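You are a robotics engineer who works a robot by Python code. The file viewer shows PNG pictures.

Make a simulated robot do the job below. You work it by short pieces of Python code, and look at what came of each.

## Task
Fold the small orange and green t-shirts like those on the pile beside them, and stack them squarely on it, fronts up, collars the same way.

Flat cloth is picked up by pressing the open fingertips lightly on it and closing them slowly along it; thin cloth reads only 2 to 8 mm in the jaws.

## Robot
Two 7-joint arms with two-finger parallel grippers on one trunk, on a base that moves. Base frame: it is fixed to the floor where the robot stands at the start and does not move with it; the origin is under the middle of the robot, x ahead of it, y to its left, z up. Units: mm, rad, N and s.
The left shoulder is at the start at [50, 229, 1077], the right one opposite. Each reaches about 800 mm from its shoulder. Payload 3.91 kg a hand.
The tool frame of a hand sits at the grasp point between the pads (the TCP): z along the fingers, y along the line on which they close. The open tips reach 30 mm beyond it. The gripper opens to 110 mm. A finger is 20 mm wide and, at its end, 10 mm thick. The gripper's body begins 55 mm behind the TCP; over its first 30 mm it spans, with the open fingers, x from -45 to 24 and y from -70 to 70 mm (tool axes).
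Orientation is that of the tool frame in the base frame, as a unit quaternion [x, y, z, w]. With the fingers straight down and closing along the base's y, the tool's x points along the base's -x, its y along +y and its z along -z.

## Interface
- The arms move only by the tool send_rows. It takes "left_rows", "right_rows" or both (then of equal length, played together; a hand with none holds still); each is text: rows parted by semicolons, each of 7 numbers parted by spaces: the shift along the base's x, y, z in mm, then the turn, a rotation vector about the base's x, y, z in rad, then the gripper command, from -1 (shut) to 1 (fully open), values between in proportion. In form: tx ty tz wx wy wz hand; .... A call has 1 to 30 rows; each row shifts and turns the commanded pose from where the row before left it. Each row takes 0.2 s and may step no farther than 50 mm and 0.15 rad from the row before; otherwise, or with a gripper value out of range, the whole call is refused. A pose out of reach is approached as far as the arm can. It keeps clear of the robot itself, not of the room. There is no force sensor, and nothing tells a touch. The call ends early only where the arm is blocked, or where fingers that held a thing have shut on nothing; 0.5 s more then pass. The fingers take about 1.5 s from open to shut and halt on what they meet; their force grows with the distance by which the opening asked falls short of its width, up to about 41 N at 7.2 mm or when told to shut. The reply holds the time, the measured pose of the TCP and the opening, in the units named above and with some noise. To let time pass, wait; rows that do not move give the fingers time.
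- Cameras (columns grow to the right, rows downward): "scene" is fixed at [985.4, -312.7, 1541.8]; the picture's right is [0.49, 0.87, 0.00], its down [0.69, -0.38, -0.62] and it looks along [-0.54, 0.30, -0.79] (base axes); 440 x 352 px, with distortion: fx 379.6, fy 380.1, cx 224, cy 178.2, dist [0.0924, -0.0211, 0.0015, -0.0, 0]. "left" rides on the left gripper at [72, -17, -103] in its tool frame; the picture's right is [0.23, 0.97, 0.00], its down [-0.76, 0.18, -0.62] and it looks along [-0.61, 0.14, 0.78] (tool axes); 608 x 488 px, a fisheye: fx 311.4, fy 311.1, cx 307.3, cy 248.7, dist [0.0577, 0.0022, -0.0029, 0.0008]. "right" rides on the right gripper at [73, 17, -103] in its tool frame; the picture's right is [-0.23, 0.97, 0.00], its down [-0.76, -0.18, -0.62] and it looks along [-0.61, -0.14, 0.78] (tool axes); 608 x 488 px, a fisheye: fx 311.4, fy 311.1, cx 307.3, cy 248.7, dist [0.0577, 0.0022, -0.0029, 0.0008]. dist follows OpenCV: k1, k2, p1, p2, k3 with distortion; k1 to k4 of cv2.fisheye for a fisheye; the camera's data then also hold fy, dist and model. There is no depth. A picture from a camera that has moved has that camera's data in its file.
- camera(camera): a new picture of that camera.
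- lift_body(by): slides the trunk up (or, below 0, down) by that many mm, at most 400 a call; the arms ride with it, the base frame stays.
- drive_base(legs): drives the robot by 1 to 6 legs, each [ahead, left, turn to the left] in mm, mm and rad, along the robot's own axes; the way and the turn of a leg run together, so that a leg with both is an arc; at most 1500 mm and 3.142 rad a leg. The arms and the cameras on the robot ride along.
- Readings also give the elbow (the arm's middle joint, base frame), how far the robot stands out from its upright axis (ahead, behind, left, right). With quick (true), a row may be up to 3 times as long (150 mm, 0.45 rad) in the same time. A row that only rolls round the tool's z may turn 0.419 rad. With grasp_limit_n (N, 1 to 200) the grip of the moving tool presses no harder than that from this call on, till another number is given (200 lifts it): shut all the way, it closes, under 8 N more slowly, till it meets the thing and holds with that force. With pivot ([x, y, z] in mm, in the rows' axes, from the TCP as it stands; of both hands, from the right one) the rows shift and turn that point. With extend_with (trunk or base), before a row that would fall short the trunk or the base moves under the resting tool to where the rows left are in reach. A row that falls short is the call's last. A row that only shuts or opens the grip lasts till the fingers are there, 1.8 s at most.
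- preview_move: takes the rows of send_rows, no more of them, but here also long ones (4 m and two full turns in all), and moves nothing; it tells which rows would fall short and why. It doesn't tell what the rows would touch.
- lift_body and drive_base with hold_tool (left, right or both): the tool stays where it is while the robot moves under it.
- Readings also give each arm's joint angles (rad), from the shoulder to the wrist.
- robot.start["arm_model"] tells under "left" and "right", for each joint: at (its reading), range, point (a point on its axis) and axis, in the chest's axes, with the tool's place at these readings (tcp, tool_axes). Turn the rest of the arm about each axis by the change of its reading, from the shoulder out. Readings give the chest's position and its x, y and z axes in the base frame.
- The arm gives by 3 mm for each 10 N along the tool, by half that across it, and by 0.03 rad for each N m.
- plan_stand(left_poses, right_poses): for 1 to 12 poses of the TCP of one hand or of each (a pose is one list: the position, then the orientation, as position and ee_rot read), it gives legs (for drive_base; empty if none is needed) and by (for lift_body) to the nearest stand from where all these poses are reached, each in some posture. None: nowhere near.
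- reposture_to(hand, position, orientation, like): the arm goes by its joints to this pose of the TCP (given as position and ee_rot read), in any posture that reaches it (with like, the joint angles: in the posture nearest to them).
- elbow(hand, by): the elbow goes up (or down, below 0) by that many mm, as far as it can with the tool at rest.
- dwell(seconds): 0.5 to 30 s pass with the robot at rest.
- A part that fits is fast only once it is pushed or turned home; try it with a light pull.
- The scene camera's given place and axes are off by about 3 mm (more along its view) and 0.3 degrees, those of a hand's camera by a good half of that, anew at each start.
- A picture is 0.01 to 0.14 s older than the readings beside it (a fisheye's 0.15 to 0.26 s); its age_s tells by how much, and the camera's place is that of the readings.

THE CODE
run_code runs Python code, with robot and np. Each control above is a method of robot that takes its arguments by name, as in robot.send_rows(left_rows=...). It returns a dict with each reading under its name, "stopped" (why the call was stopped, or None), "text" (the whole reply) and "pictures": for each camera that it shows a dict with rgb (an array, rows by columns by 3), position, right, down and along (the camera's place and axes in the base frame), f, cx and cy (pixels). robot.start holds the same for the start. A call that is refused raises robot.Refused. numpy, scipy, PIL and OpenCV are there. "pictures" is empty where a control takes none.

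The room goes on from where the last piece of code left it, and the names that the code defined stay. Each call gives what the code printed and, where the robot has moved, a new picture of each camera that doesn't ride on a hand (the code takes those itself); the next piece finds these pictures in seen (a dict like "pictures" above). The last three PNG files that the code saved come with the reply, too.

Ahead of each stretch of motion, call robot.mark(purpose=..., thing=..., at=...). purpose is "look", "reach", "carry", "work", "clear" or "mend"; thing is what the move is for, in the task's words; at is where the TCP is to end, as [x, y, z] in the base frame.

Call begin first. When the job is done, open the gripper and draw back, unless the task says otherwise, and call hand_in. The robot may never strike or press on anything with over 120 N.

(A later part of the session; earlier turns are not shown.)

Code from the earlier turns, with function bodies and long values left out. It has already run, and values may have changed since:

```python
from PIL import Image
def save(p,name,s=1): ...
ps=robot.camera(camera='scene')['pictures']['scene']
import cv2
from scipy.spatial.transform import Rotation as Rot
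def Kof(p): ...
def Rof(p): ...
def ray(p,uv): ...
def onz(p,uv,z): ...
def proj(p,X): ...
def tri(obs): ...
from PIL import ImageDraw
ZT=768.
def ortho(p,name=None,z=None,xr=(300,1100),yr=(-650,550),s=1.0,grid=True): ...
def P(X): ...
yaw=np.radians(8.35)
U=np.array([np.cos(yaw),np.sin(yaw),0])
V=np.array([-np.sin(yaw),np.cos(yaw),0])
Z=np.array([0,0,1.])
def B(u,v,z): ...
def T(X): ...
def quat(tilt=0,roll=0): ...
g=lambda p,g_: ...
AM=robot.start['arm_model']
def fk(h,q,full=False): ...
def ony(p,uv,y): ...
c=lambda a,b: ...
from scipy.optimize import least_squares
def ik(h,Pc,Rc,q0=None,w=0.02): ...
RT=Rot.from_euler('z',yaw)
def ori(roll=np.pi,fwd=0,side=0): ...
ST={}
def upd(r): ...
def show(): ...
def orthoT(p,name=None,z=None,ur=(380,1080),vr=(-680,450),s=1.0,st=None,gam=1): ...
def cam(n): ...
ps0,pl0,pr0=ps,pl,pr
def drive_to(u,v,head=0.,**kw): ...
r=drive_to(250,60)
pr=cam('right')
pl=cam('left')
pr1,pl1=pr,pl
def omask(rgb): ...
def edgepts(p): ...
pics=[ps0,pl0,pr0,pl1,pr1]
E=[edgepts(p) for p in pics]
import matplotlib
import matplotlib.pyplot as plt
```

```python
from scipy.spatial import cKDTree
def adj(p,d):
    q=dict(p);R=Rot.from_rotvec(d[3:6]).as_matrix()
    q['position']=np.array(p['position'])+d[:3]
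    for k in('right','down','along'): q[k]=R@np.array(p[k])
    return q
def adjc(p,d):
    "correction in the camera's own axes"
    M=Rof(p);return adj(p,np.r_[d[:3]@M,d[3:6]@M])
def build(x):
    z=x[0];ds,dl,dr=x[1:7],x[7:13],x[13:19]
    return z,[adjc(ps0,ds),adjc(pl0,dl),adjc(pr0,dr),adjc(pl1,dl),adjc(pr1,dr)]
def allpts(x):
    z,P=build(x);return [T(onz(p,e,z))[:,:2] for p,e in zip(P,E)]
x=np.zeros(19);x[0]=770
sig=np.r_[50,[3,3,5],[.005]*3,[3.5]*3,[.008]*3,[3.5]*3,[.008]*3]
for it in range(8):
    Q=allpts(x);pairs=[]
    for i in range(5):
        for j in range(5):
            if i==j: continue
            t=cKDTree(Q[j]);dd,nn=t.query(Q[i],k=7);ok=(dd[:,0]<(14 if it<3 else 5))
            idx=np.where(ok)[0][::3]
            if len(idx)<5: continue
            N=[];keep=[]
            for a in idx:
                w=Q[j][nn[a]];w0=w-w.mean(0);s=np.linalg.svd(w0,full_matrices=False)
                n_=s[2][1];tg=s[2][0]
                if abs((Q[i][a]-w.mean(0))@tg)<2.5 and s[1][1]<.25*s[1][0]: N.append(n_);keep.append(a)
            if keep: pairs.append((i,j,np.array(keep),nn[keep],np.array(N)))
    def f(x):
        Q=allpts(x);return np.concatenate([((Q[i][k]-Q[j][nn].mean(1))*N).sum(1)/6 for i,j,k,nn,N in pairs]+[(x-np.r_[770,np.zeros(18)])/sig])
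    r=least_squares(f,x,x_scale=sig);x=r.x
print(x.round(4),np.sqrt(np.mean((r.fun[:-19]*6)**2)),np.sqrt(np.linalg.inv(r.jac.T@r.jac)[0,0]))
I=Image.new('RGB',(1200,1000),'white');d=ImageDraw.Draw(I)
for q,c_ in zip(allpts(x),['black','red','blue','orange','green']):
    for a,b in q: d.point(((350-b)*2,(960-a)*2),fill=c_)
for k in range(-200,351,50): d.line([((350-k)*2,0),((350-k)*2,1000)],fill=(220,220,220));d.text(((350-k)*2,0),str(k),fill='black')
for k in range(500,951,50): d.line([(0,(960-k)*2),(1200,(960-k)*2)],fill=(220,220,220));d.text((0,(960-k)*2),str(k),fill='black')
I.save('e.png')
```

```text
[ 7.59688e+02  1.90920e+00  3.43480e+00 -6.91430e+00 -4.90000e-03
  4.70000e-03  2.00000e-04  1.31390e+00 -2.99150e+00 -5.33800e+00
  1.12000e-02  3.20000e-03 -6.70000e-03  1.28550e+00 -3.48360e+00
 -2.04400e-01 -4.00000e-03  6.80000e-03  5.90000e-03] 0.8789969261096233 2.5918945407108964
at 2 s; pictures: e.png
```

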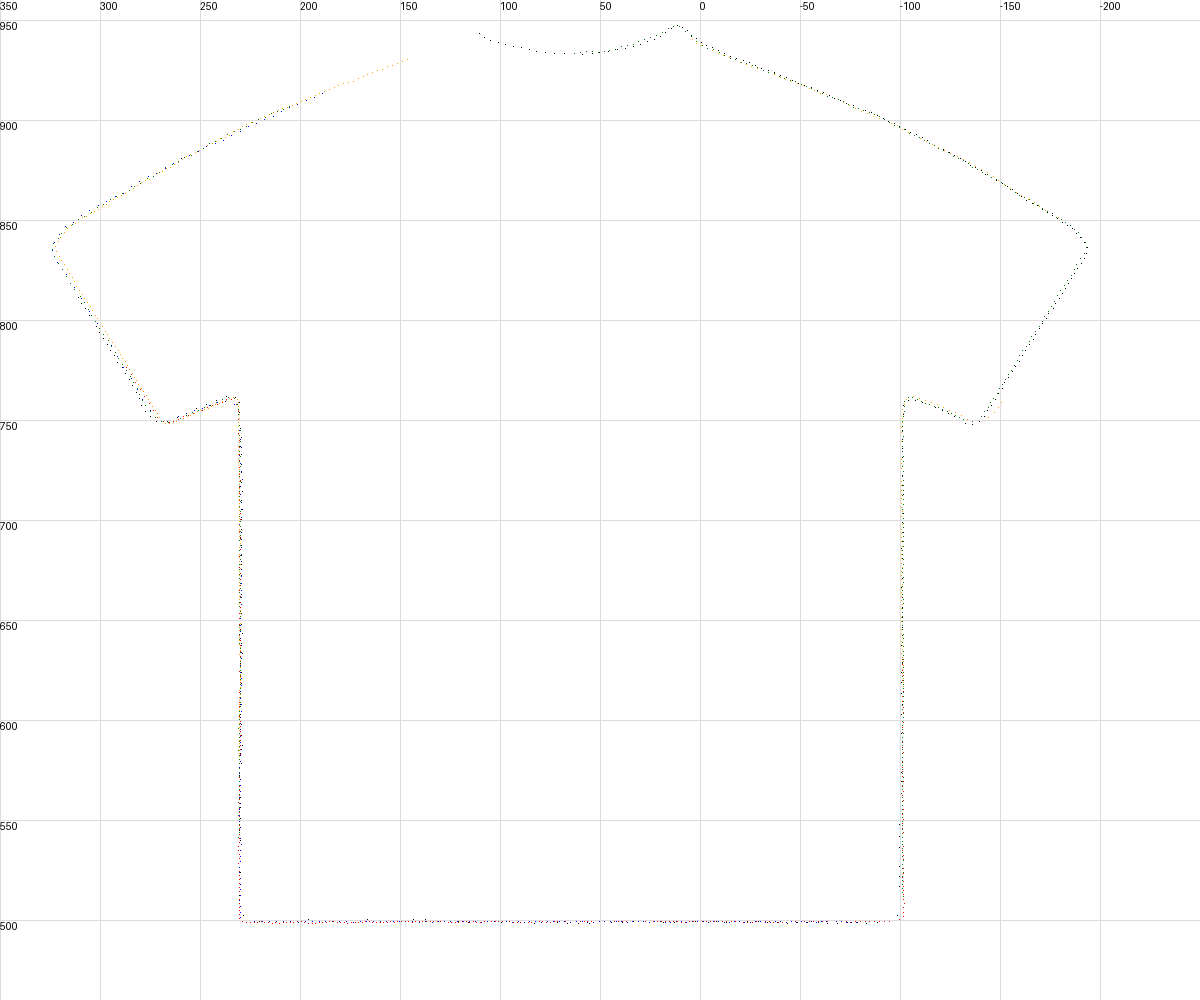

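```python
CAL={'scene':x[1:7].copy(),'left':x[7:13].copy(),'right':x[13:19].copy()};ZT=760.
RAW={}
def cam(n):
    p=robot.camera(camera=n)['pictures'][n];q=adjc(p,CAL[n]);q['raw']=p;return q
from scipy.spatial.transform import Slerp
from scipy.interpolate import PchipInterpolator, CubicSpline
def cur(h): return T(ST[h+'_position']),Rot.from_quat(ST[h+'_ee_rot'])
GR={'left':110.,'right':110.}
gcmd=lambda w: float(np.clip(w/55-1,-1,1))
def rows(h,S,start=None):
    p,R=start or cur(h);out=[]
    for q,Rq,w in S:
        d=B(*(np.array(q)-p));rv=(Rq*R.inv()).as_rotvec()
        out.append(' '.join('%.2f'%a for a in d)+' '+' '.join('%.5f'%a for a in rv)+' %.4f'%gcmd(w));p,R=np.array(q,float),Rq
    return '; '.join(out)
def prev(left=None,right=None):
    kw={}
    if left: kw['left_rows']=rows('left',left)
    if right: kw['right_rows']=rows('right',right)
    try: return robot.preview_move(**kw)['text']
    except robot.Refused as e: return 'REFUSED '+str(e)
pi=np.pi
print('R far')
print(prev(left=[((600,200,950),ori(pi/2),50),((512,-85,850),ori(pi),50),((512,-85,792),ori(pi),50),((512,-20,860),ori(pi),0),((512,55,800),ori(pi),0)],
 right=[((780,-220,1050),ori(-pi/2),50),((805,-160,850),ori(-pi+.01,.3),50),((805,-160,792),ori(-pi+.01,.3),50),((805,-20,900),ori(-pi+.01,.3),0),((805,130,800),ori(-pi+.01,.3),0)]))
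print('L far')
print(prev(right=[((600,-200,950),ori(-pi/2),50),((512,-85,850),ori(-pi+.01),50),((512,-85,792),ori(-pi+.01),50),((512,-20,860),ori(-pi+.01),0),((512,55,800),ori(-pi+.01),0)],
 left=[((780,200,950),ori(pi/2),50),((805,-160,850),ori(pi,.6),50),((805,-160,792),ori(pi,.6),50),((805,-20,900),ori(pi,.3),0),((805,130,800),ori(pi,.3),0)]))
```

```text
R far
every row is in reach
L far
left hand would fall short: row 2, 3, 4 (row 2: joint 2 at its end (1 is at the shoulder); short by 32.0 mm and 0.14 rad; another posture of the arm reaches the last pose; with extend_with the robot looks for a place from which the rows are in reach)
at 2 s; pictures: scene
```

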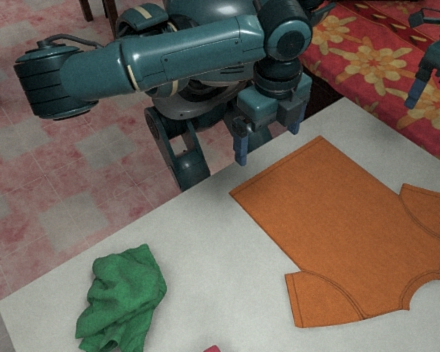

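```python
CM={'left':([72,-17,-103],[0.23,0.97,0],[-0.76,0.18,-0.62],[-0.61,0.14,0.78]),'right':([73,17,-103],[-0.23,0.97,0],[-0.76,-0.18,-0.62],[-0.61,-0.14,0.78])}
def vcam(h,p,R):
    q=dict(pl1 if h=='left' else pr1);m=CM[h]
    q['position']=B(*p)+R.apply(m[0]);q['right'],q['down'],q['along']=[R.apply(a) for a in m[1:]];return q
pile=[B(770,-340,800),B(770,-525,800),B(1000,-525,800),B(1000,-340,800),B(770,-340,800)]
ims=[]
for p,R in [((800,-250,1050),ori(-1.2,.2)),((820,-260,1040),ori(-1.1,.3)),((800,-240,1030),ori(-1.1,.2,-.2)),((830,-240,1030),ori(-1.3,.3,-.2))]:
    I=Image.fromarray(pr1['rgb']);d=ImageDraw.Draw(I);d.line([tuple(a) for a in proj(vcam('right',p,R),pile)],fill='cyan',width=2);ims.append(np.array(I))
    print(prev(right=[(p,R,110)]))
Image.fromarray(np.vstack([np.hstack(ims[:2]),np.hstack(ims[2:])])).save('v.png')
```

```text
every row is in reach
every row is in reach
every row is in reach
every row is in reach
at 2 s; pictures: scene, v.png
```

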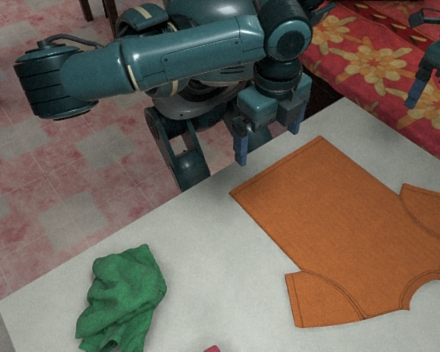

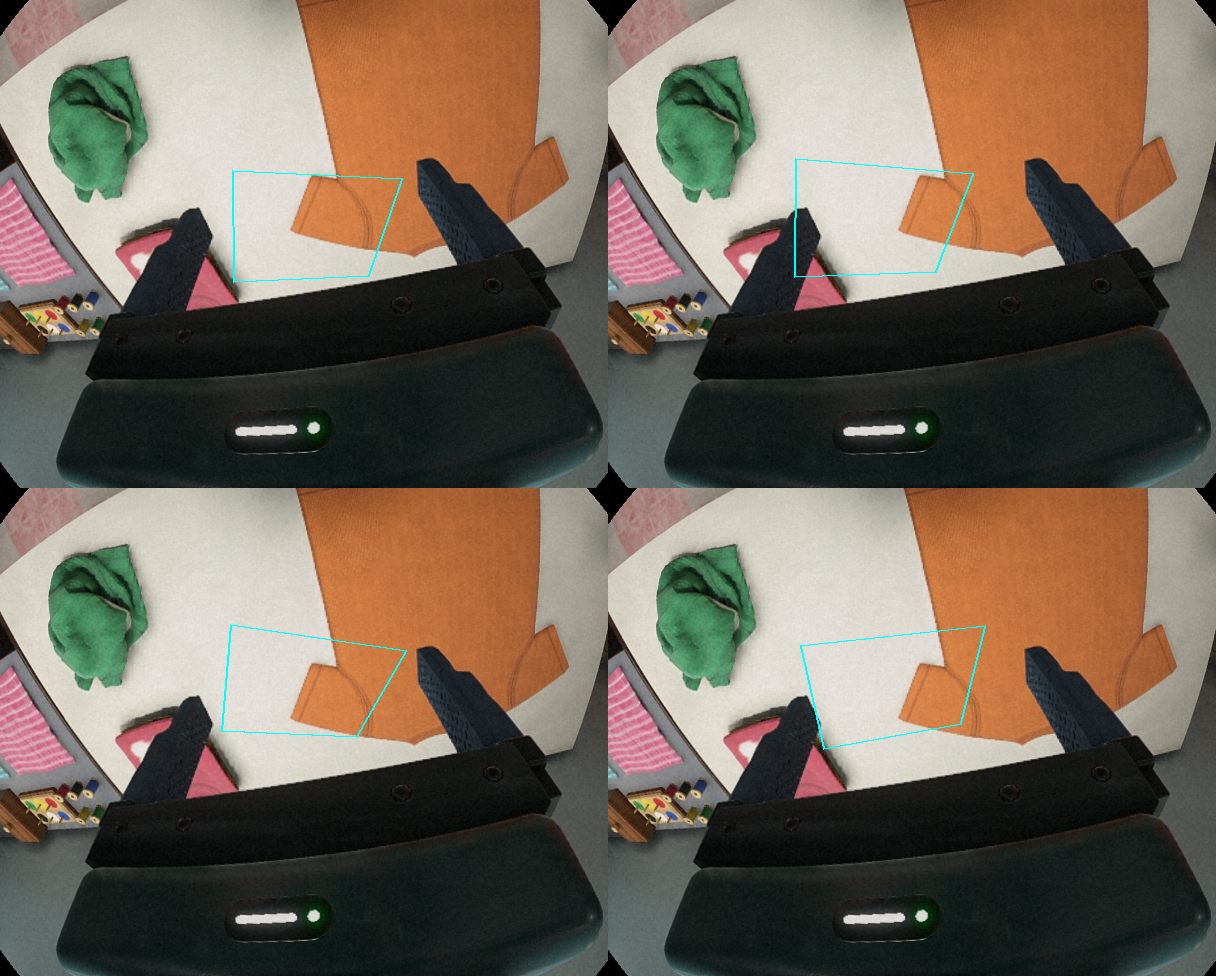

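```python
def plan(left=None,right=None,vel=35.,ang=0.14,nmin=2,ease=True):
    W={}
    for h,w in(('left',left),('right',right)):
        if w: p,R=cur(h);W[h]=[(p,R,GR[h])]+[(np.array(a,float),b,c) for a,b,c in w]
    K=len(next(iter(W.values())));assert all(len(w)==K for w in W.values())
    vel=np.broadcast_to(vel,K-1)
    dt=[max(max(np.linalg.norm(w[k+1][0]-w[k][0])/vel[k],(w[k+1][1]*w[k][1].inv()).magnitude()/ang,0.3) for w in W.values()) for k in range(K-1)]
    t=np.r_[0,np.cumsum(dt)];n=max(nmin,int(np.ceil(t[-1]+(1 if ease else 0))))
    while True:
        st=np.ones(n)
        if ease and n>=4: st[0]=.6;st[-1]=.45
        ts=np.minimum(np.cumsum(st)/st.sum()*t[-1],t[-1]);S={};ok=True
        for h,w in W.items():
            P=PchipInterpolator(t,np.array([a[0] for a in w]))(ts) if K>2 else w[0][0]+np.outer(ts/t[-1],w[1][0]-w[0][0])
            Rs=Slerp(t,Rot.concatenate([a[1] for a in w]))(ts);G=np.interp(ts,t,[a[2] for a in w])
            S[h]=[(P[i],Rs[i],G[i]) for i in range(n)]
            PP=np.vstack([w[0][0],P])
            if np.linalg.norm(np.diff(PP,axis=0),axis=1).max()>49 or max((Rs[i]*(Rs[i-1] if i else w[0][1]).inv()).magnitude() for i in range(n))>0.149: ok=False
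        if ok: return S
        n+=1
def play(S,check=True,**kw):
    n=len(next(iter(S.values())));r=None
    m=int(np.ceil(n/np.ceil(n/30)))
    for i in range(0,n,m):
        a={h+'_rows':rows(h,s[i:i+m]) for h,s in S.items()}
        if check and not kw.get('quick'):
            tx=robot.preview_move(**a)['text']
            if 'every row is in reach' not in tx: print('NOT MOVED',i,tx);return None
        r=upd(robot.send_rows(**a,**kw))
        for h,s in S.items(): GR[h]=s[i:i+m][-1][2]
        if r['stopped']: print('STOPPED',r['stopped']);break
    return r
def go(left=None,right=None,vel=35.,ang=0.14,nmin=2,ease=True,check=True,**kw):
    return play(plan(left,right,vel,ang,nmin,ease),check,**kw)
robot.mark(purpose='reach',thing='orange t-shirt, right sleeve and hem corner',at=list(B(805,-160,792)))
r=go(left=[((600,170,980),ori(1.3),90)],right=[((803,-240,1030),ori(-1.15,.2,-.15),110)])
show();pr2=pr=cam('right');pl2=pl=cam('left')
save(pr,'r.png',2);orthoT(pr,'or.png',z=800,ur=(730,1040),vr=(-600,-280),s=3);save(pl,'l.png',1.2)
```

```text
left uvz [600.6 170.  980.3] w 91.0 z [ 0.  0. -1.] x [-0.26 -0.96 -0.  ] q [ 2.11  0.64 -1.83  2.1  -1.16  1.42 -0.45] elb [ 527.  458. 1207.]
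right uvz [ 803.2 -240.1 1029.7] w 110.0 z [ 0.2  -0.15 -0.97] x [-0.38  0.9  -0.21] q [ 2.12  0.74 -1.99  1.42 -1.41  1.52 -1.39] elb [ 507. -364. 1196.]
base [251.3  64.4   0. ] -0.003 chest [ 249.   62. 1077.] t 4.9 stopped None
at 5 s; pictures: scene, r.png, or.png, l.png
```

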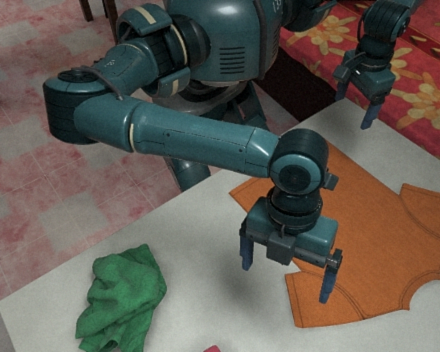

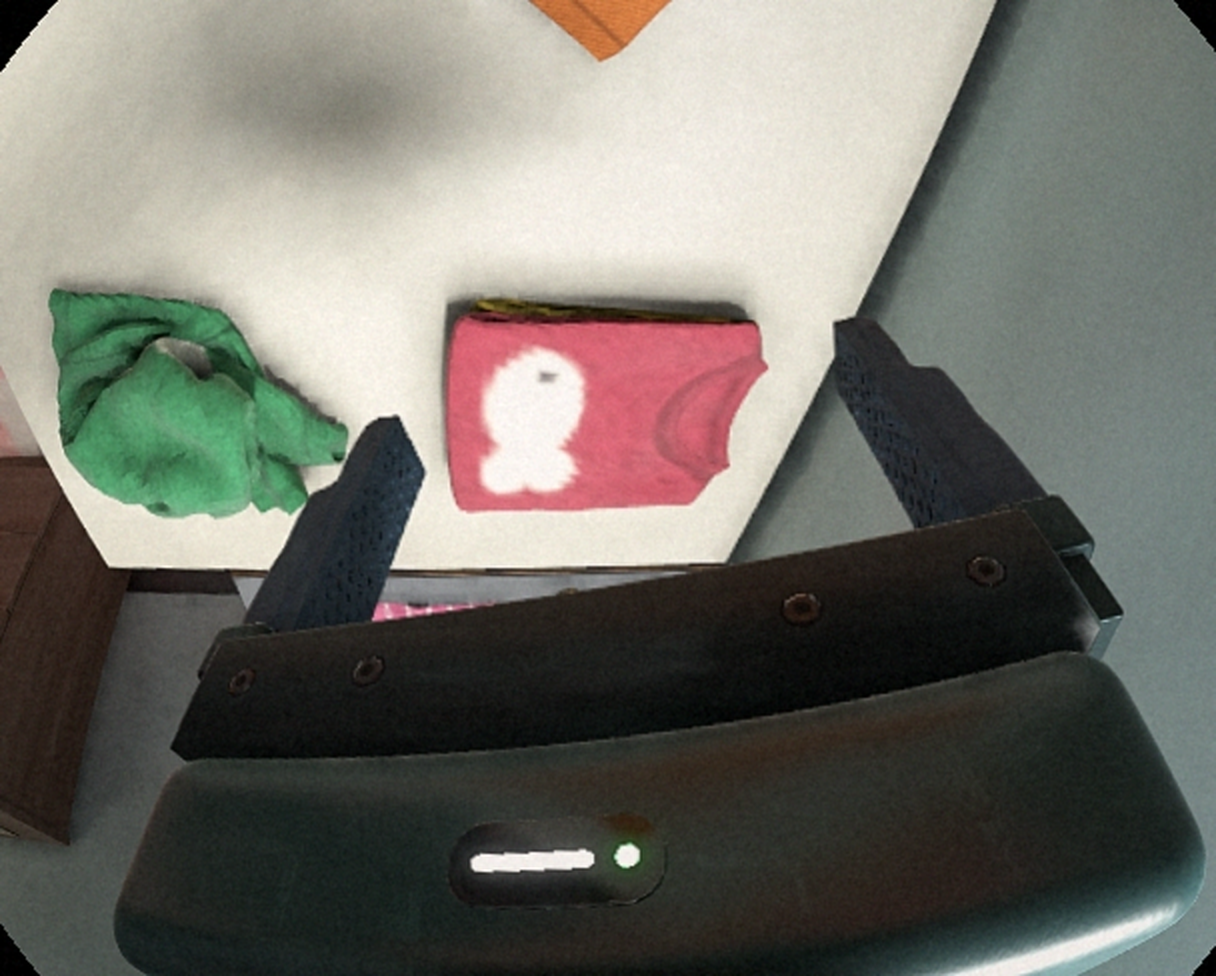

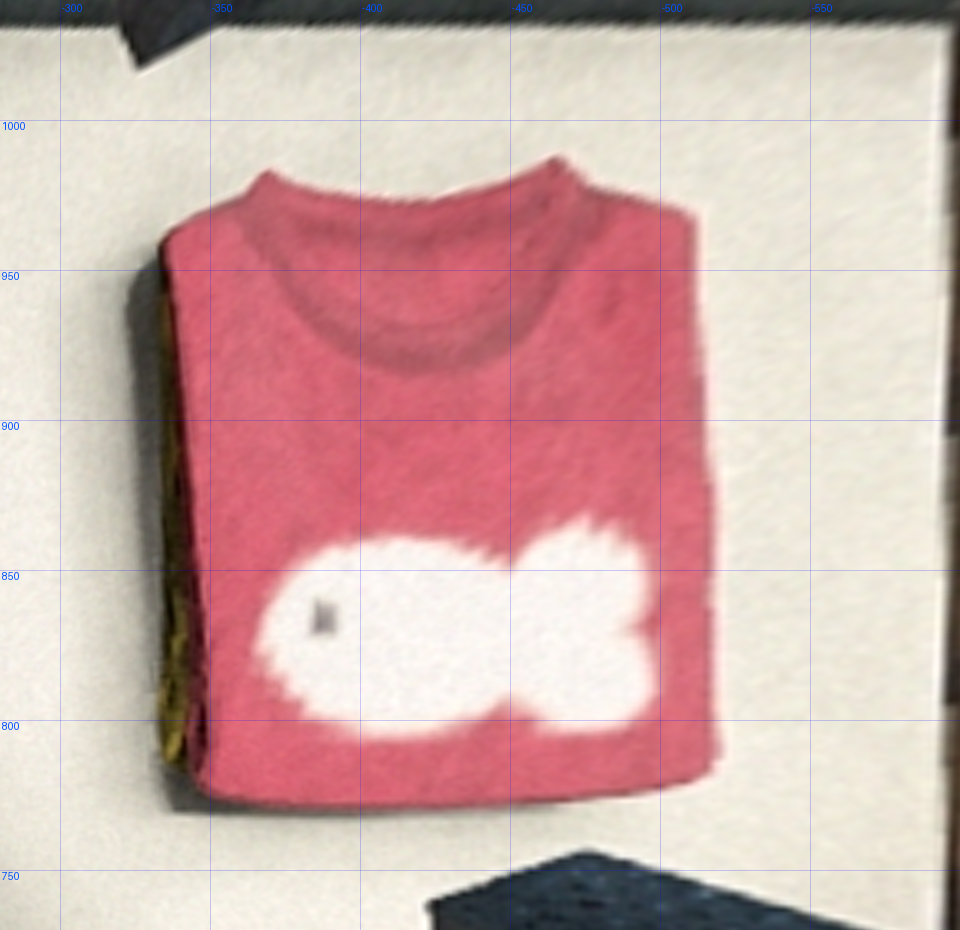

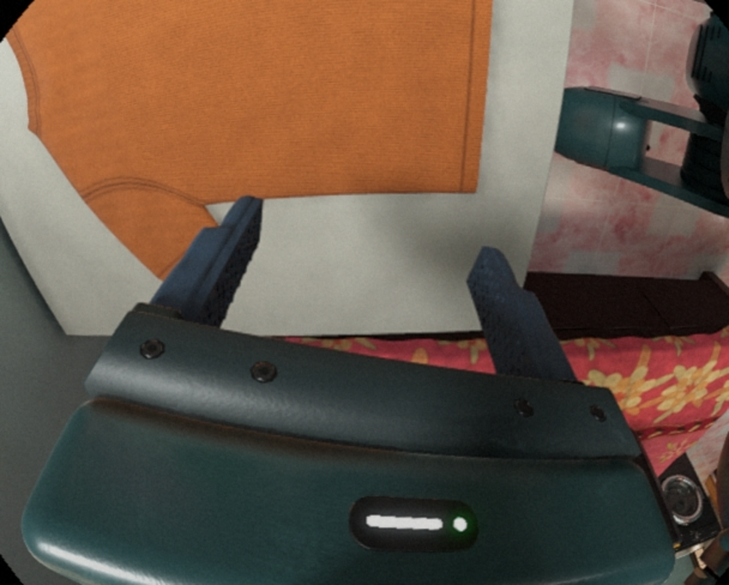

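```python
ps0c,pl0c,pr0c,pl1c,pr1c=build(x)[1]
ims=[]
for z in (775,790):
  row=[]
  for p in (pr2,pr1c,pl0c,ps0c):
    orthoT(p,'t.png',z=z,ur=(730,1040),vr=(-570,-300),s=1.5);row.append(np.array(Image.open('t.png')))
  ims.append(np.hstack(row))
Image.fromarray(np.vstack(ims)).save('v.png')
print(T(pr2['position']),T(pr1c['position']),T(pl0c['position']))
save({'rgb':(255*(pr2['rgb'][135:265,210:395]/255.)**.7).astype(np.uint8)},'pz.png',6)
import os;os.remove('t.png')
```

```text
[ 770.80683131 -150.26636635 1113.54991324] [ 552.06038469  -99.50667551 1189.09747694] [ 384.36816308  166.84311966 1123.1615716 ]
at 5 s; pictures: v.png, pz.png
```

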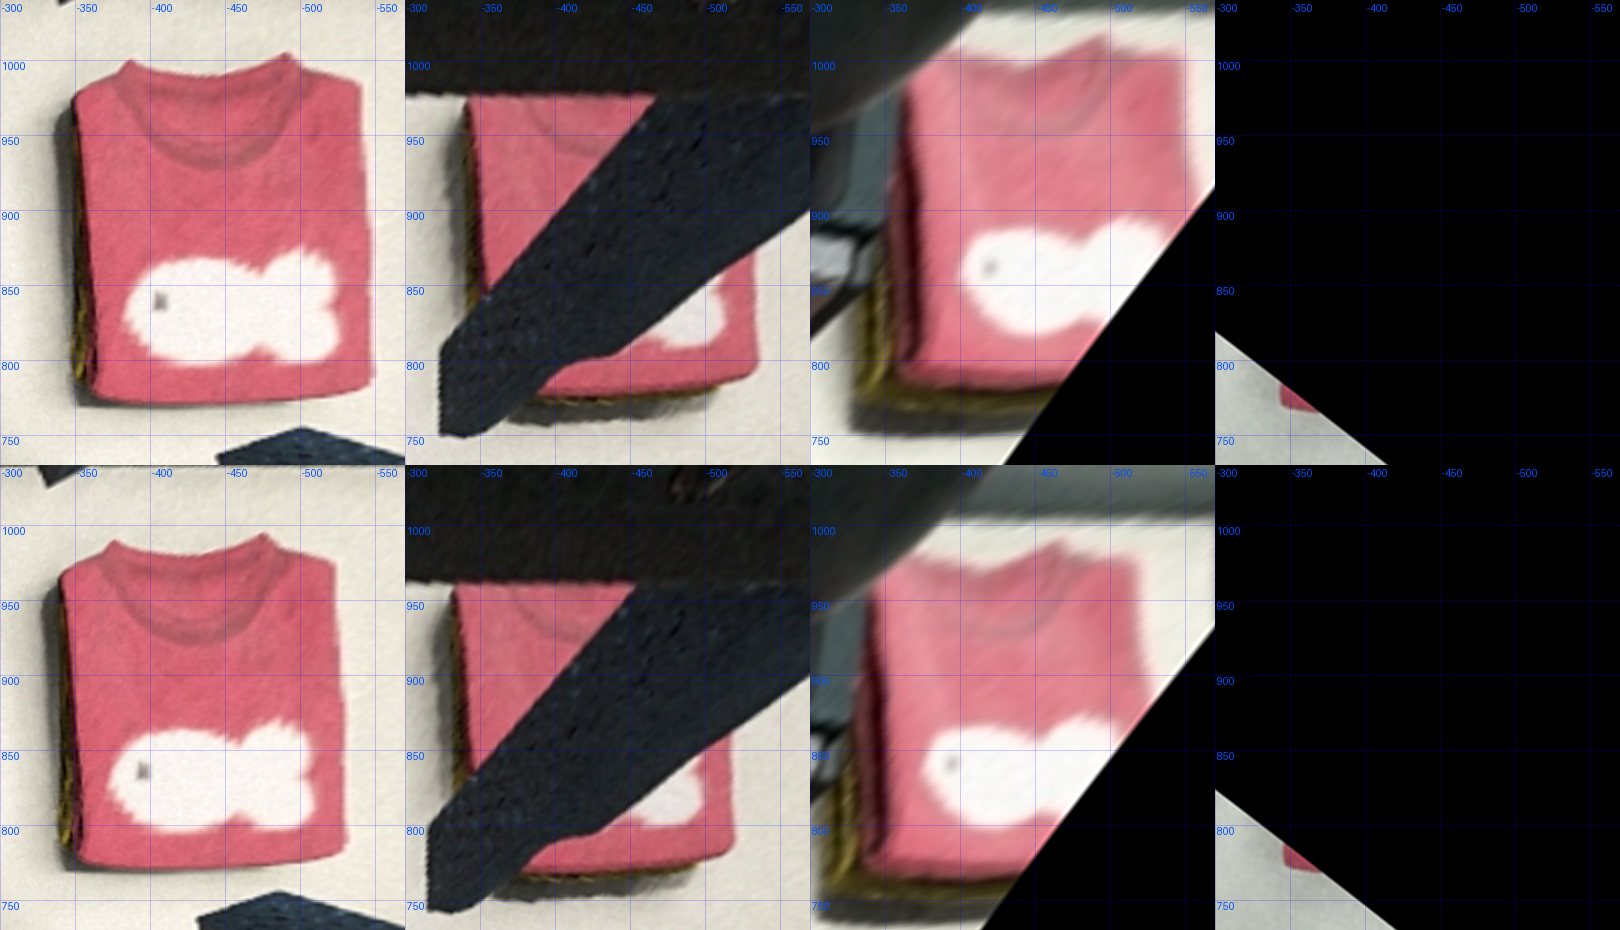

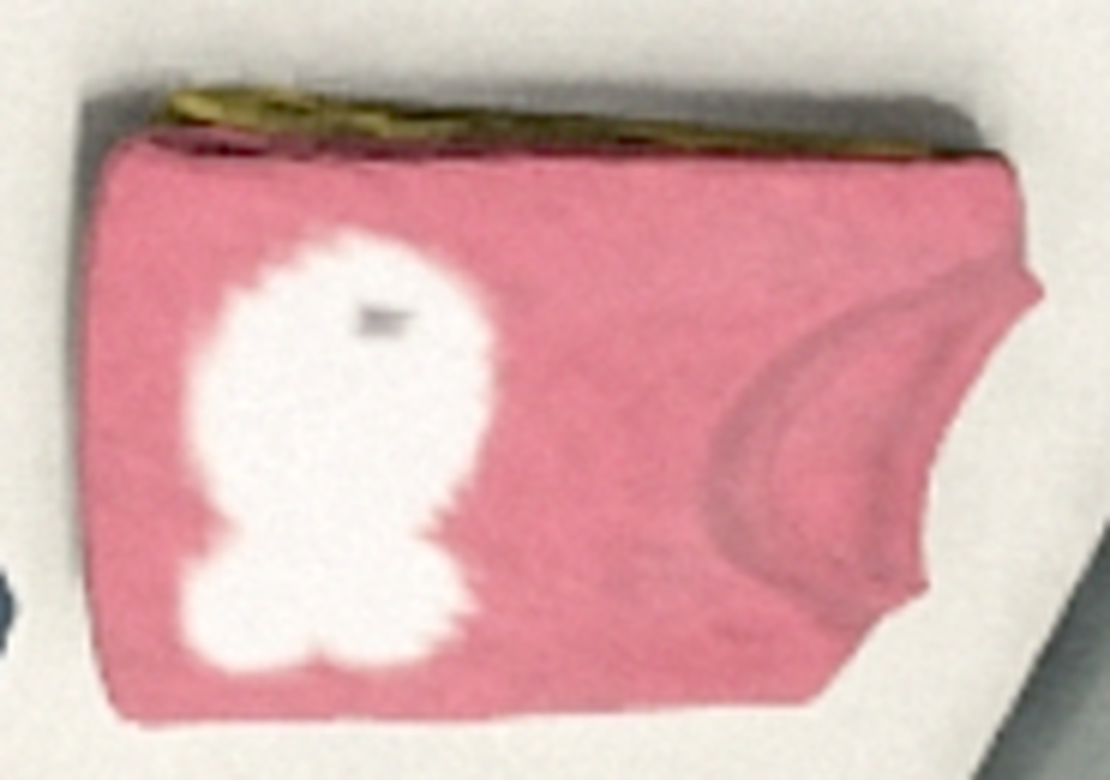

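```python
r=go(left=[((540,-40,900),ori(pi/2),40),((526,-90,822),ori(pi/2),38)],right=[((826,-185,900),ori(-1.5),50),((830,-173,822),ori(-pi/2),38)])
show();pr3=pr=cam('right');pl3=pl=cam('left')
def duo(a,b,name='h.png',s=1.3):
    I=Image.fromarray(np.hstack([a['rgb'],b['rgb']]));I.resize((int(I.width*s),int(I.height*s)),Image.LANCZOS).save(name)
duo(pl,pr)
```

```text
left uvz [525.9 -90.1 821.5] w 39.9 z [ 0.  0. -1.] x [-0. -1. -0.] q [ 1.86 -0.33 -1.98  1.63 -1.29  1.07  0.26] elb [ 577.  171. 1150.]
right uvz [ 829.2 -173.   822.1] w 39.5 z [-0. -0. -1.] x [-0.  1. -0.] q [ 1.69  0.52 -2.03  1.14 -1.3   1.26 -1.02] elb [ 575. -307. 1100.]
base [251.3  64.4   0. ] -0.003 chest [ 249.   62. 1076.] t 8.1 stopped None
at 8 s; pictures: scene, h.png
```

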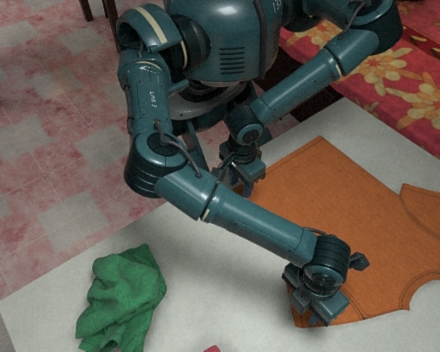

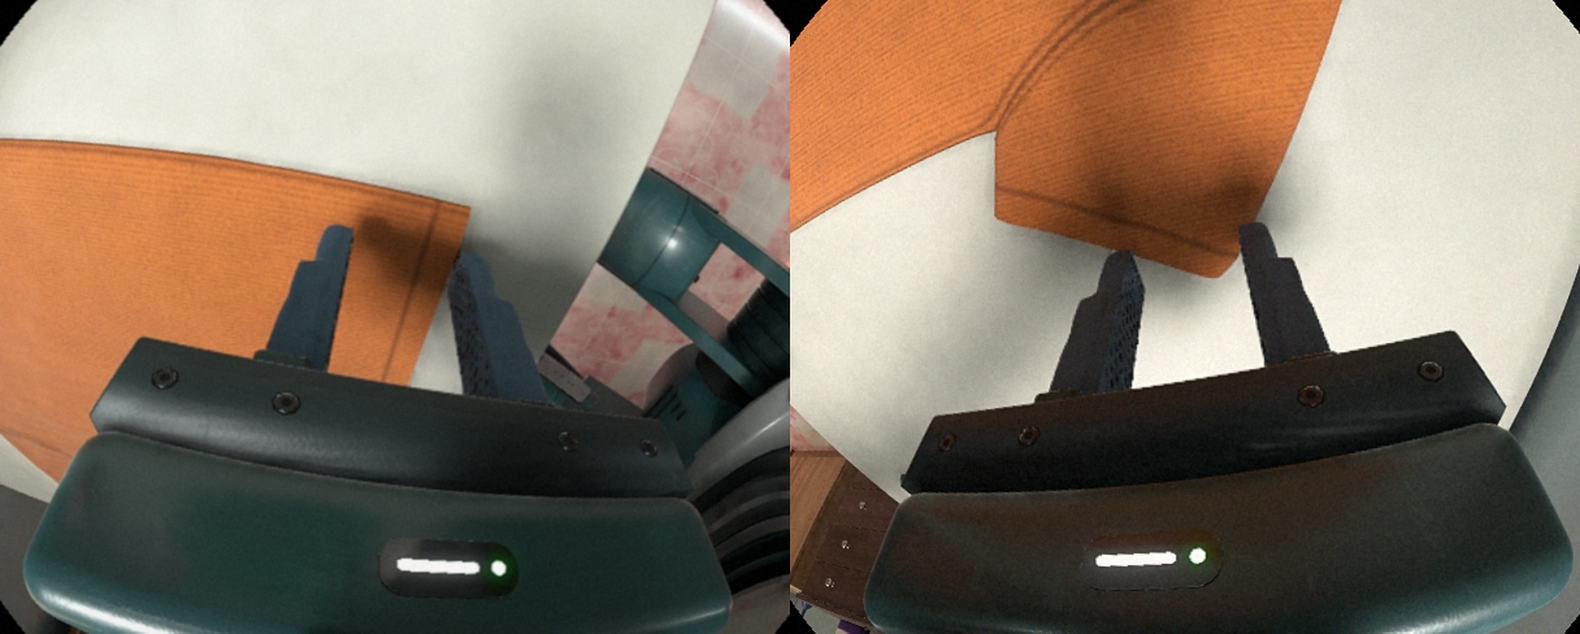

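```python
def tips(h,dz=0,w=None):
    p=np.array(ST[h+'_position']);R=Rot.from_quat(ST[h+'_ee_rot']);w=ST[h+'_width'] if w is None else w
    return [p+dz*Z+R.apply([[-10,s*w/2,30],[10,s*w/2,30],[10,s*(w/2+10),30],[-10,s*(w/2+10),30],[-10,s*w/2,30]]) for s in(1,-1)]
def over(p,polys,s=2,crop=None,col='cyan'):
    I=Image.fromarray(p['rgb']).resize((p['rgb'].shape[1]*s,p['rgb'].shape[0]*s),Image.LANCZOS);d=ImageDraw.Draw(I)
    for q in polys: d.line([tuple((a+.5)*s) for a in proj(p,q)],fill=col,width=1)
    if crop: I=I.crop([c*s for c in crop])
    return np.array(I)
a=over(pl['raw'],tips('left')+tips('left',-31),4,(220,120,420,280));b=over(pr['raw'],tips('right')+tips('right',-31),4,(200,120,400,280))
Image.fromarray(np.hstack([a,b])).save('h.png')
for z in(755,760,765):
  print(z,'hem',T(onz(pl['raw'],[470/1.3,207/1.3],z)).round(1),T(onz(pl,[470/1.3,207/1.3],z)).round(1))
  q=[[(995-790.4)/1.3,130/1.3],[(996-790.4)/1.3,217/1.3],[(1218-790.4)/1.3,279/1.3]]
  print(T(onz(pr['raw'],q,z)).round(1).tolist(),T(onz(pr,q,z)).round(1).tolist())
print(tri([(pr['raw'],np.array([(1218-790.4)/1.3,279/1.3])),(pr2['raw'],np.array([603/2,61/2]))]), tri([(pr['raw'],np.array([(996-790.4)/1.3,217/1.3])),(pr1,np.array([467/1.5,263/1.5]))]))
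```

```text
755 hem [[ 496.9 -103.3  755. ]] [[ 496.7 -110.8  755. ]]
[[757.2, -111.7, 755.0], [739.2, -149.9, 755.0], [834.5, -209.5, 755.0]] [[761.7, -110.0, 755.0], [744.0, -147.6, 755.0], [837.8, -207.1, 755.0]]
760 hem [[ 498.2 -105.1  760. ]] [[ 498.1 -112.5  760. ]]
[[759.8, -111.4, 760.0], [742.3, -148.4, 760.0], [834.9, -206.3, 760.0]] [[764.3, -109.6, 760.0], [747.1, -146.1, 760.0], [838.1, -203.8, 760.0]]
765 hem [[ 499.6 -106.9  765. ]] [[ 499.4 -114.2  765. ]]
[[762.4, -111.0, 765.0], [745.5, -147.0, 765.0], [835.2, -203.1, 765.0]] [[766.9, -109.3, 765.0], [750.2, -144.7, 765.0], [838.4, -200.6, 765.0]]
(array([856.17617615, -80.33538126, 764.22700957]), [array([0.6, 0.2]), array([-0.2, -0.2])]) (array([759.43667831, -34.91457522, 766.53108209]), [array([-1.4, -2.5]), array([-1. ,  0.5])])
at 8 s; pictures: h.png
```

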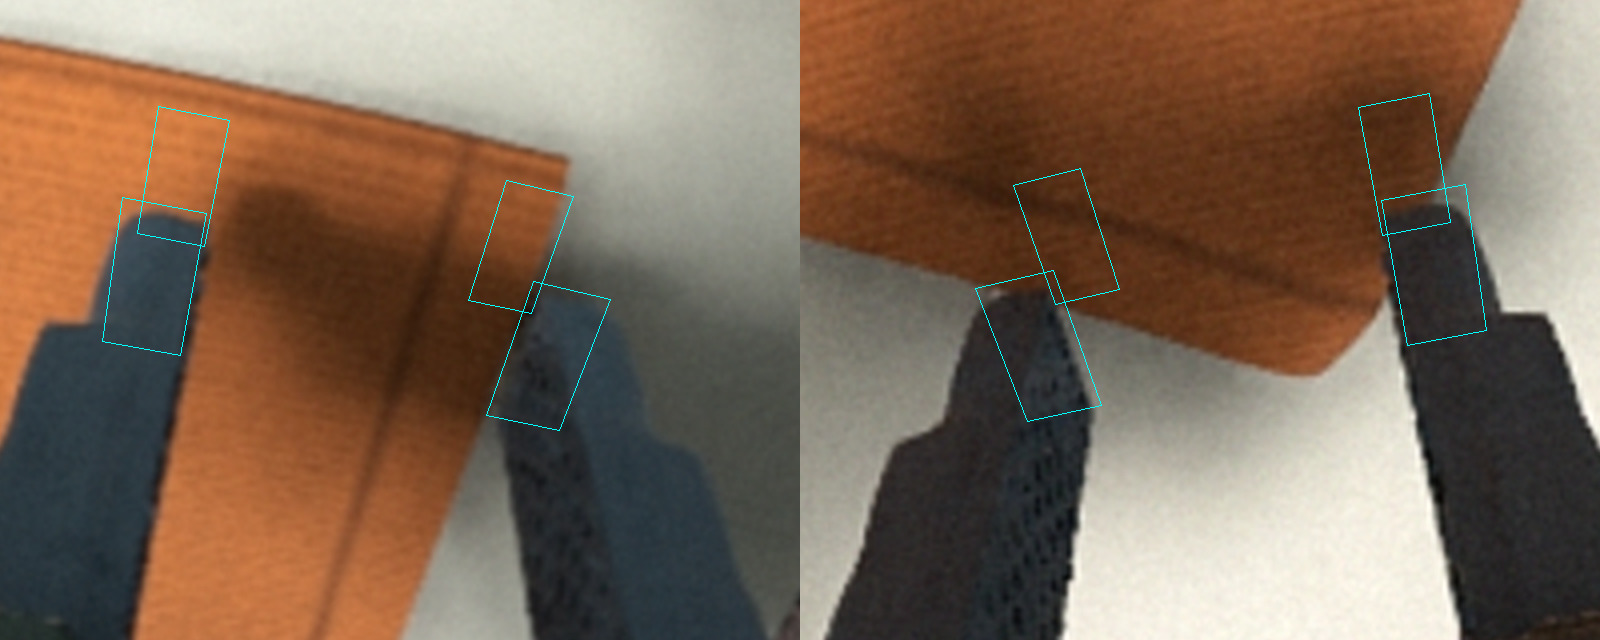

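```python
CAL['left']=np.zeros(6);CAL['right']=np.zeros(6)
def nudge(left=None,right=None,n=1,**kw):
    a={}
    for h,d in(('left',left),('right',right)):
        if d is not None: a[h+'_rows']='; '.join(['%.2f %.2f %.2f 0 0 0 %.4f'%(*(B(*d)/n),gcmd(GR[h]))]*n)
    return upd(robot.send_rows(**a,**kw))
z0=[ST['left_position'][2],ST['right_position'][2]]
nudge(left=(1,-3,-25),right=(0,-3,-25.5),n=3);print(ST['left_position'],ST['right_position'],ST['stopped'])
nudge(left=(0,0,-3),right=(0,0,-3));print(ST['left_position'],ST['right_position'],ST['stopped'])
nudge(left=(0,0,-3),right=(0,0,-3));print(ST['left_position'],ST['right_position'],ST['stopped'])
pl=cam('left');pr=cam('right')
a=over(pl,[],4,(220,120,420,280));b=over(pr,[],4,(200,120,400,280))
Image.fromarray(np.hstack([a,b])).save('h.png')
```

```text
[534.5, -15.2, 797.1] [845.8, -53.7, 796.6] None
[534.3, -15.5, 794.4] [846.2, -53.8, 795.4] None
[534.2, -15.5, 791.2] [846.4, -53.6, 795.1] None
at 11 s; pictures: scene, h.png
```

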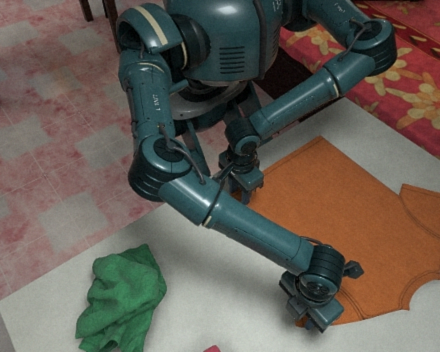

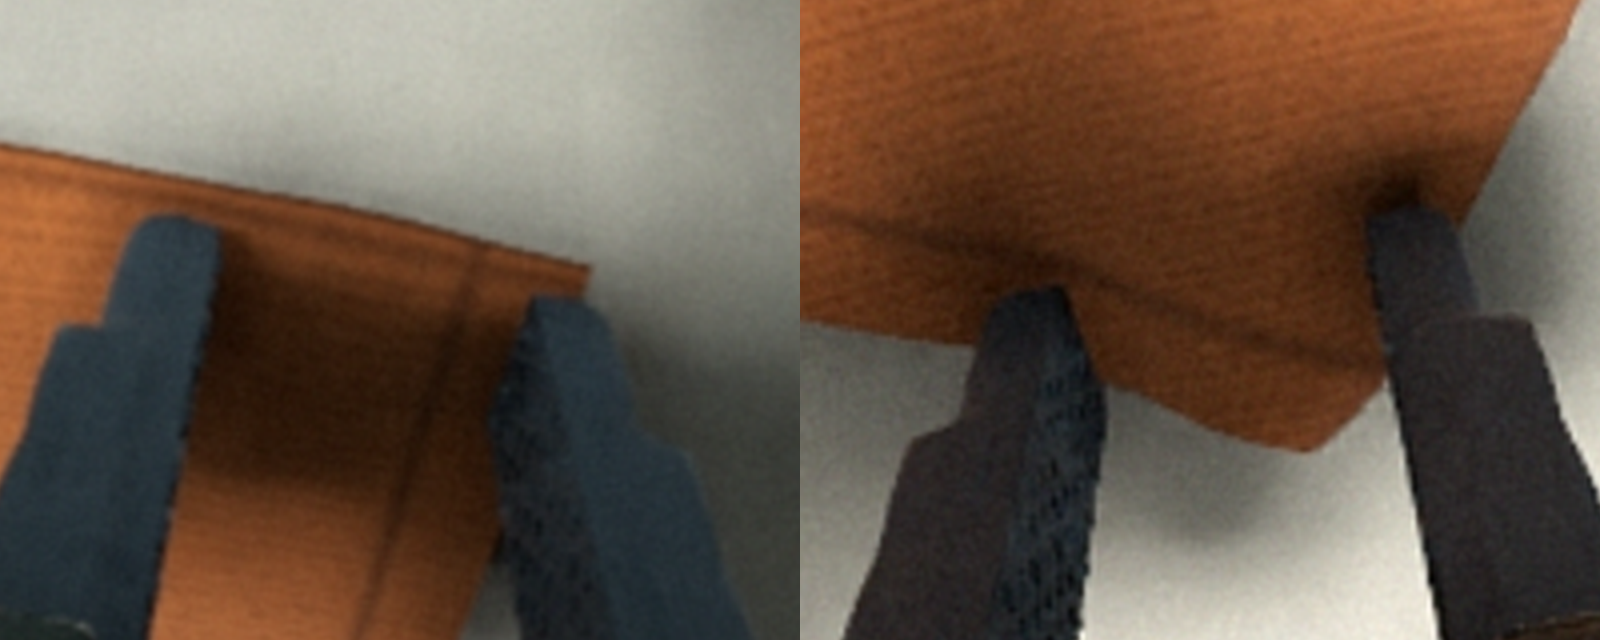

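```python
for k in range(3):
    zb=ST['left_position'][2]
    nudge(left=(0.5,-0.5,-3.5));print(ST['left_position'],ST['right_position'],ST['stopped'])
    if zb-ST['left_position'][2]<2: break
pl=cam('left');pr=cam('right')
def zoom(name='h.png'):
    a=over(cam('left'),[],3,(190,90,450,300));b=over(cam('right'),[],3,(170,90,430,300))
    Image.fromarray(np.hstack([a,b])).save(name)
zoom()
```

```text
[534.4, -15.7, 790.7] [846.2, -53.5, 795.1] None
at 12 s; pictures: scene, h.png
```

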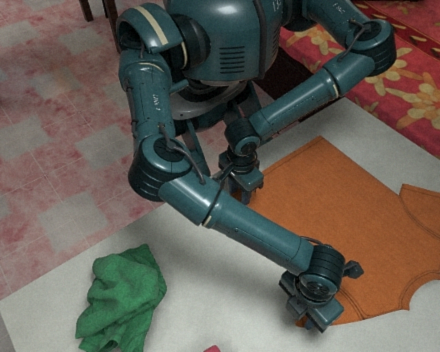

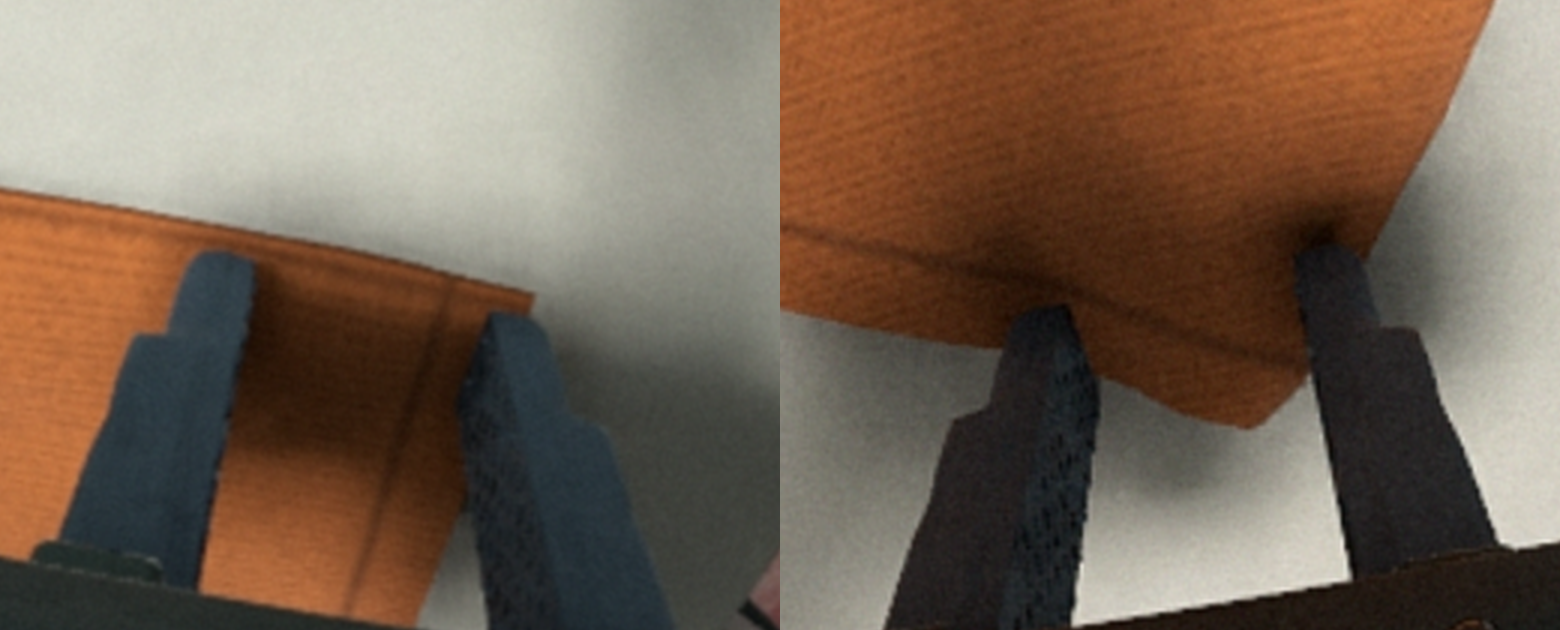

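```python
def grip(left=None,right=None,n=8,dl=(0,0,0),dr=(0,0,0),hold=1,**kw):
    a={}
    for h,w,d in(('left',left,dl),('right',right,dr)):
        if w is not None:
            a[h+'_rows']='; '.join(['%.2f %.2f %.2f 0 0 0 %.4f'%(*(B(*d)/n),gcmd(g)) for g in np.linspace(GR[h],w,n+1)[1:]]+['0 0 0 0 0 0 %.4f'%gcmd(w)]*hold);GR[h]=w
    return upd(robot.send_rows(**a,**kw))
r=grip(0,0,n=8,dl=(0,0,1),dr=(0,0,2));show();zoom()
```

```text
left uvz [526.2 -93.8 790.8] w 5.3 z [ 0. -0. -1.] x [-0.01 -1.    0.  ] q [ 1.7  -0.33 -1.97  1.59 -1.45  1.13  0.29] elb [ 585.  173. 1106.]
right uvz [ 829.2 -175.3  795.1] w 3.5 z [-0.   -0.01 -1.  ] x [ 0.    1.   -0.01] q [ 1.64  0.5  -2.06  1.11 -1.3   1.21 -1.03] elb [ 578. -301. 1088.]
base [251.3  64.4   0. ] -0.003 chest [ 249.   62. 1077.] t 20.5 stopped None
at 21 s; pictures: scene, h.png
```

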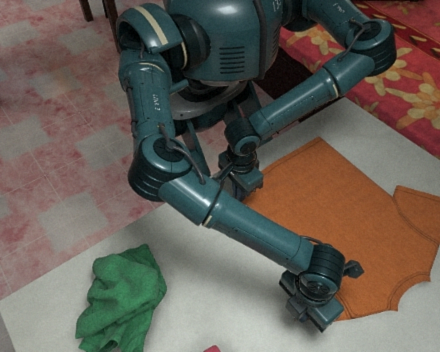

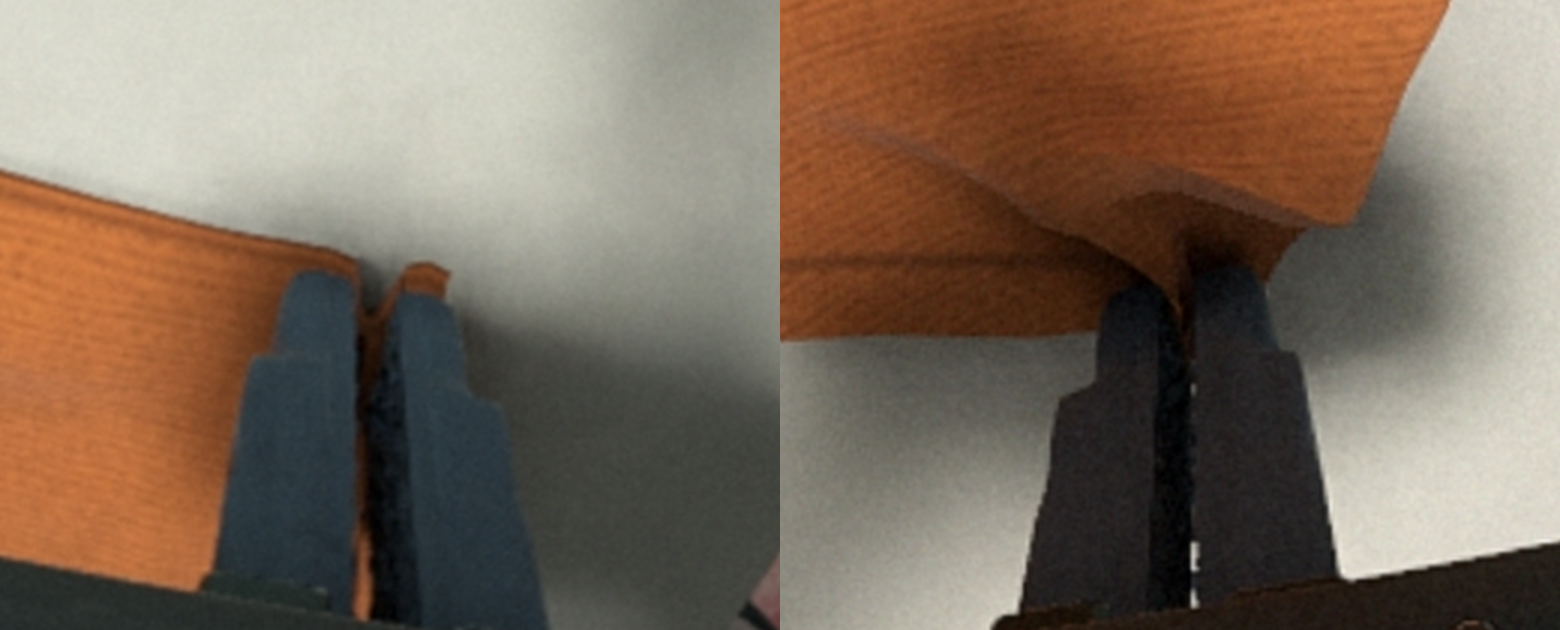

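```python
ps=cam('scene');orthoT(ps,'os.png',z=763,ur=(400,1000),vr=(-300,400),s=1.6)
pl=cam('left');pr=cam('right');duo(pl,pr);show()
```

```text
left uvz [526.2 -93.8 790.8] w 5.3 z [ 0. -0. -1.] x [-0.01 -1.    0.  ] q [ 1.7  -0.33 -1.97  1.59 -1.45  1.13  0.29] elb [ 585.  173. 1106.]
right uvz [ 829.2 -175.3  795.1] w 3.5 z [-0.   -0.01 -1.  ] x [ 0.    1.   -0.01] q [ 1.64  0.5  -2.06  1.11 -1.3   1.21 -1.03] elb [ 578. -301. 1088.]
base [251.3  64.4   0. ] -0.003 chest [ 249.   62. 1077.] t 20.5 stopped None
at 21 s; pictures: os.png, h.png
```

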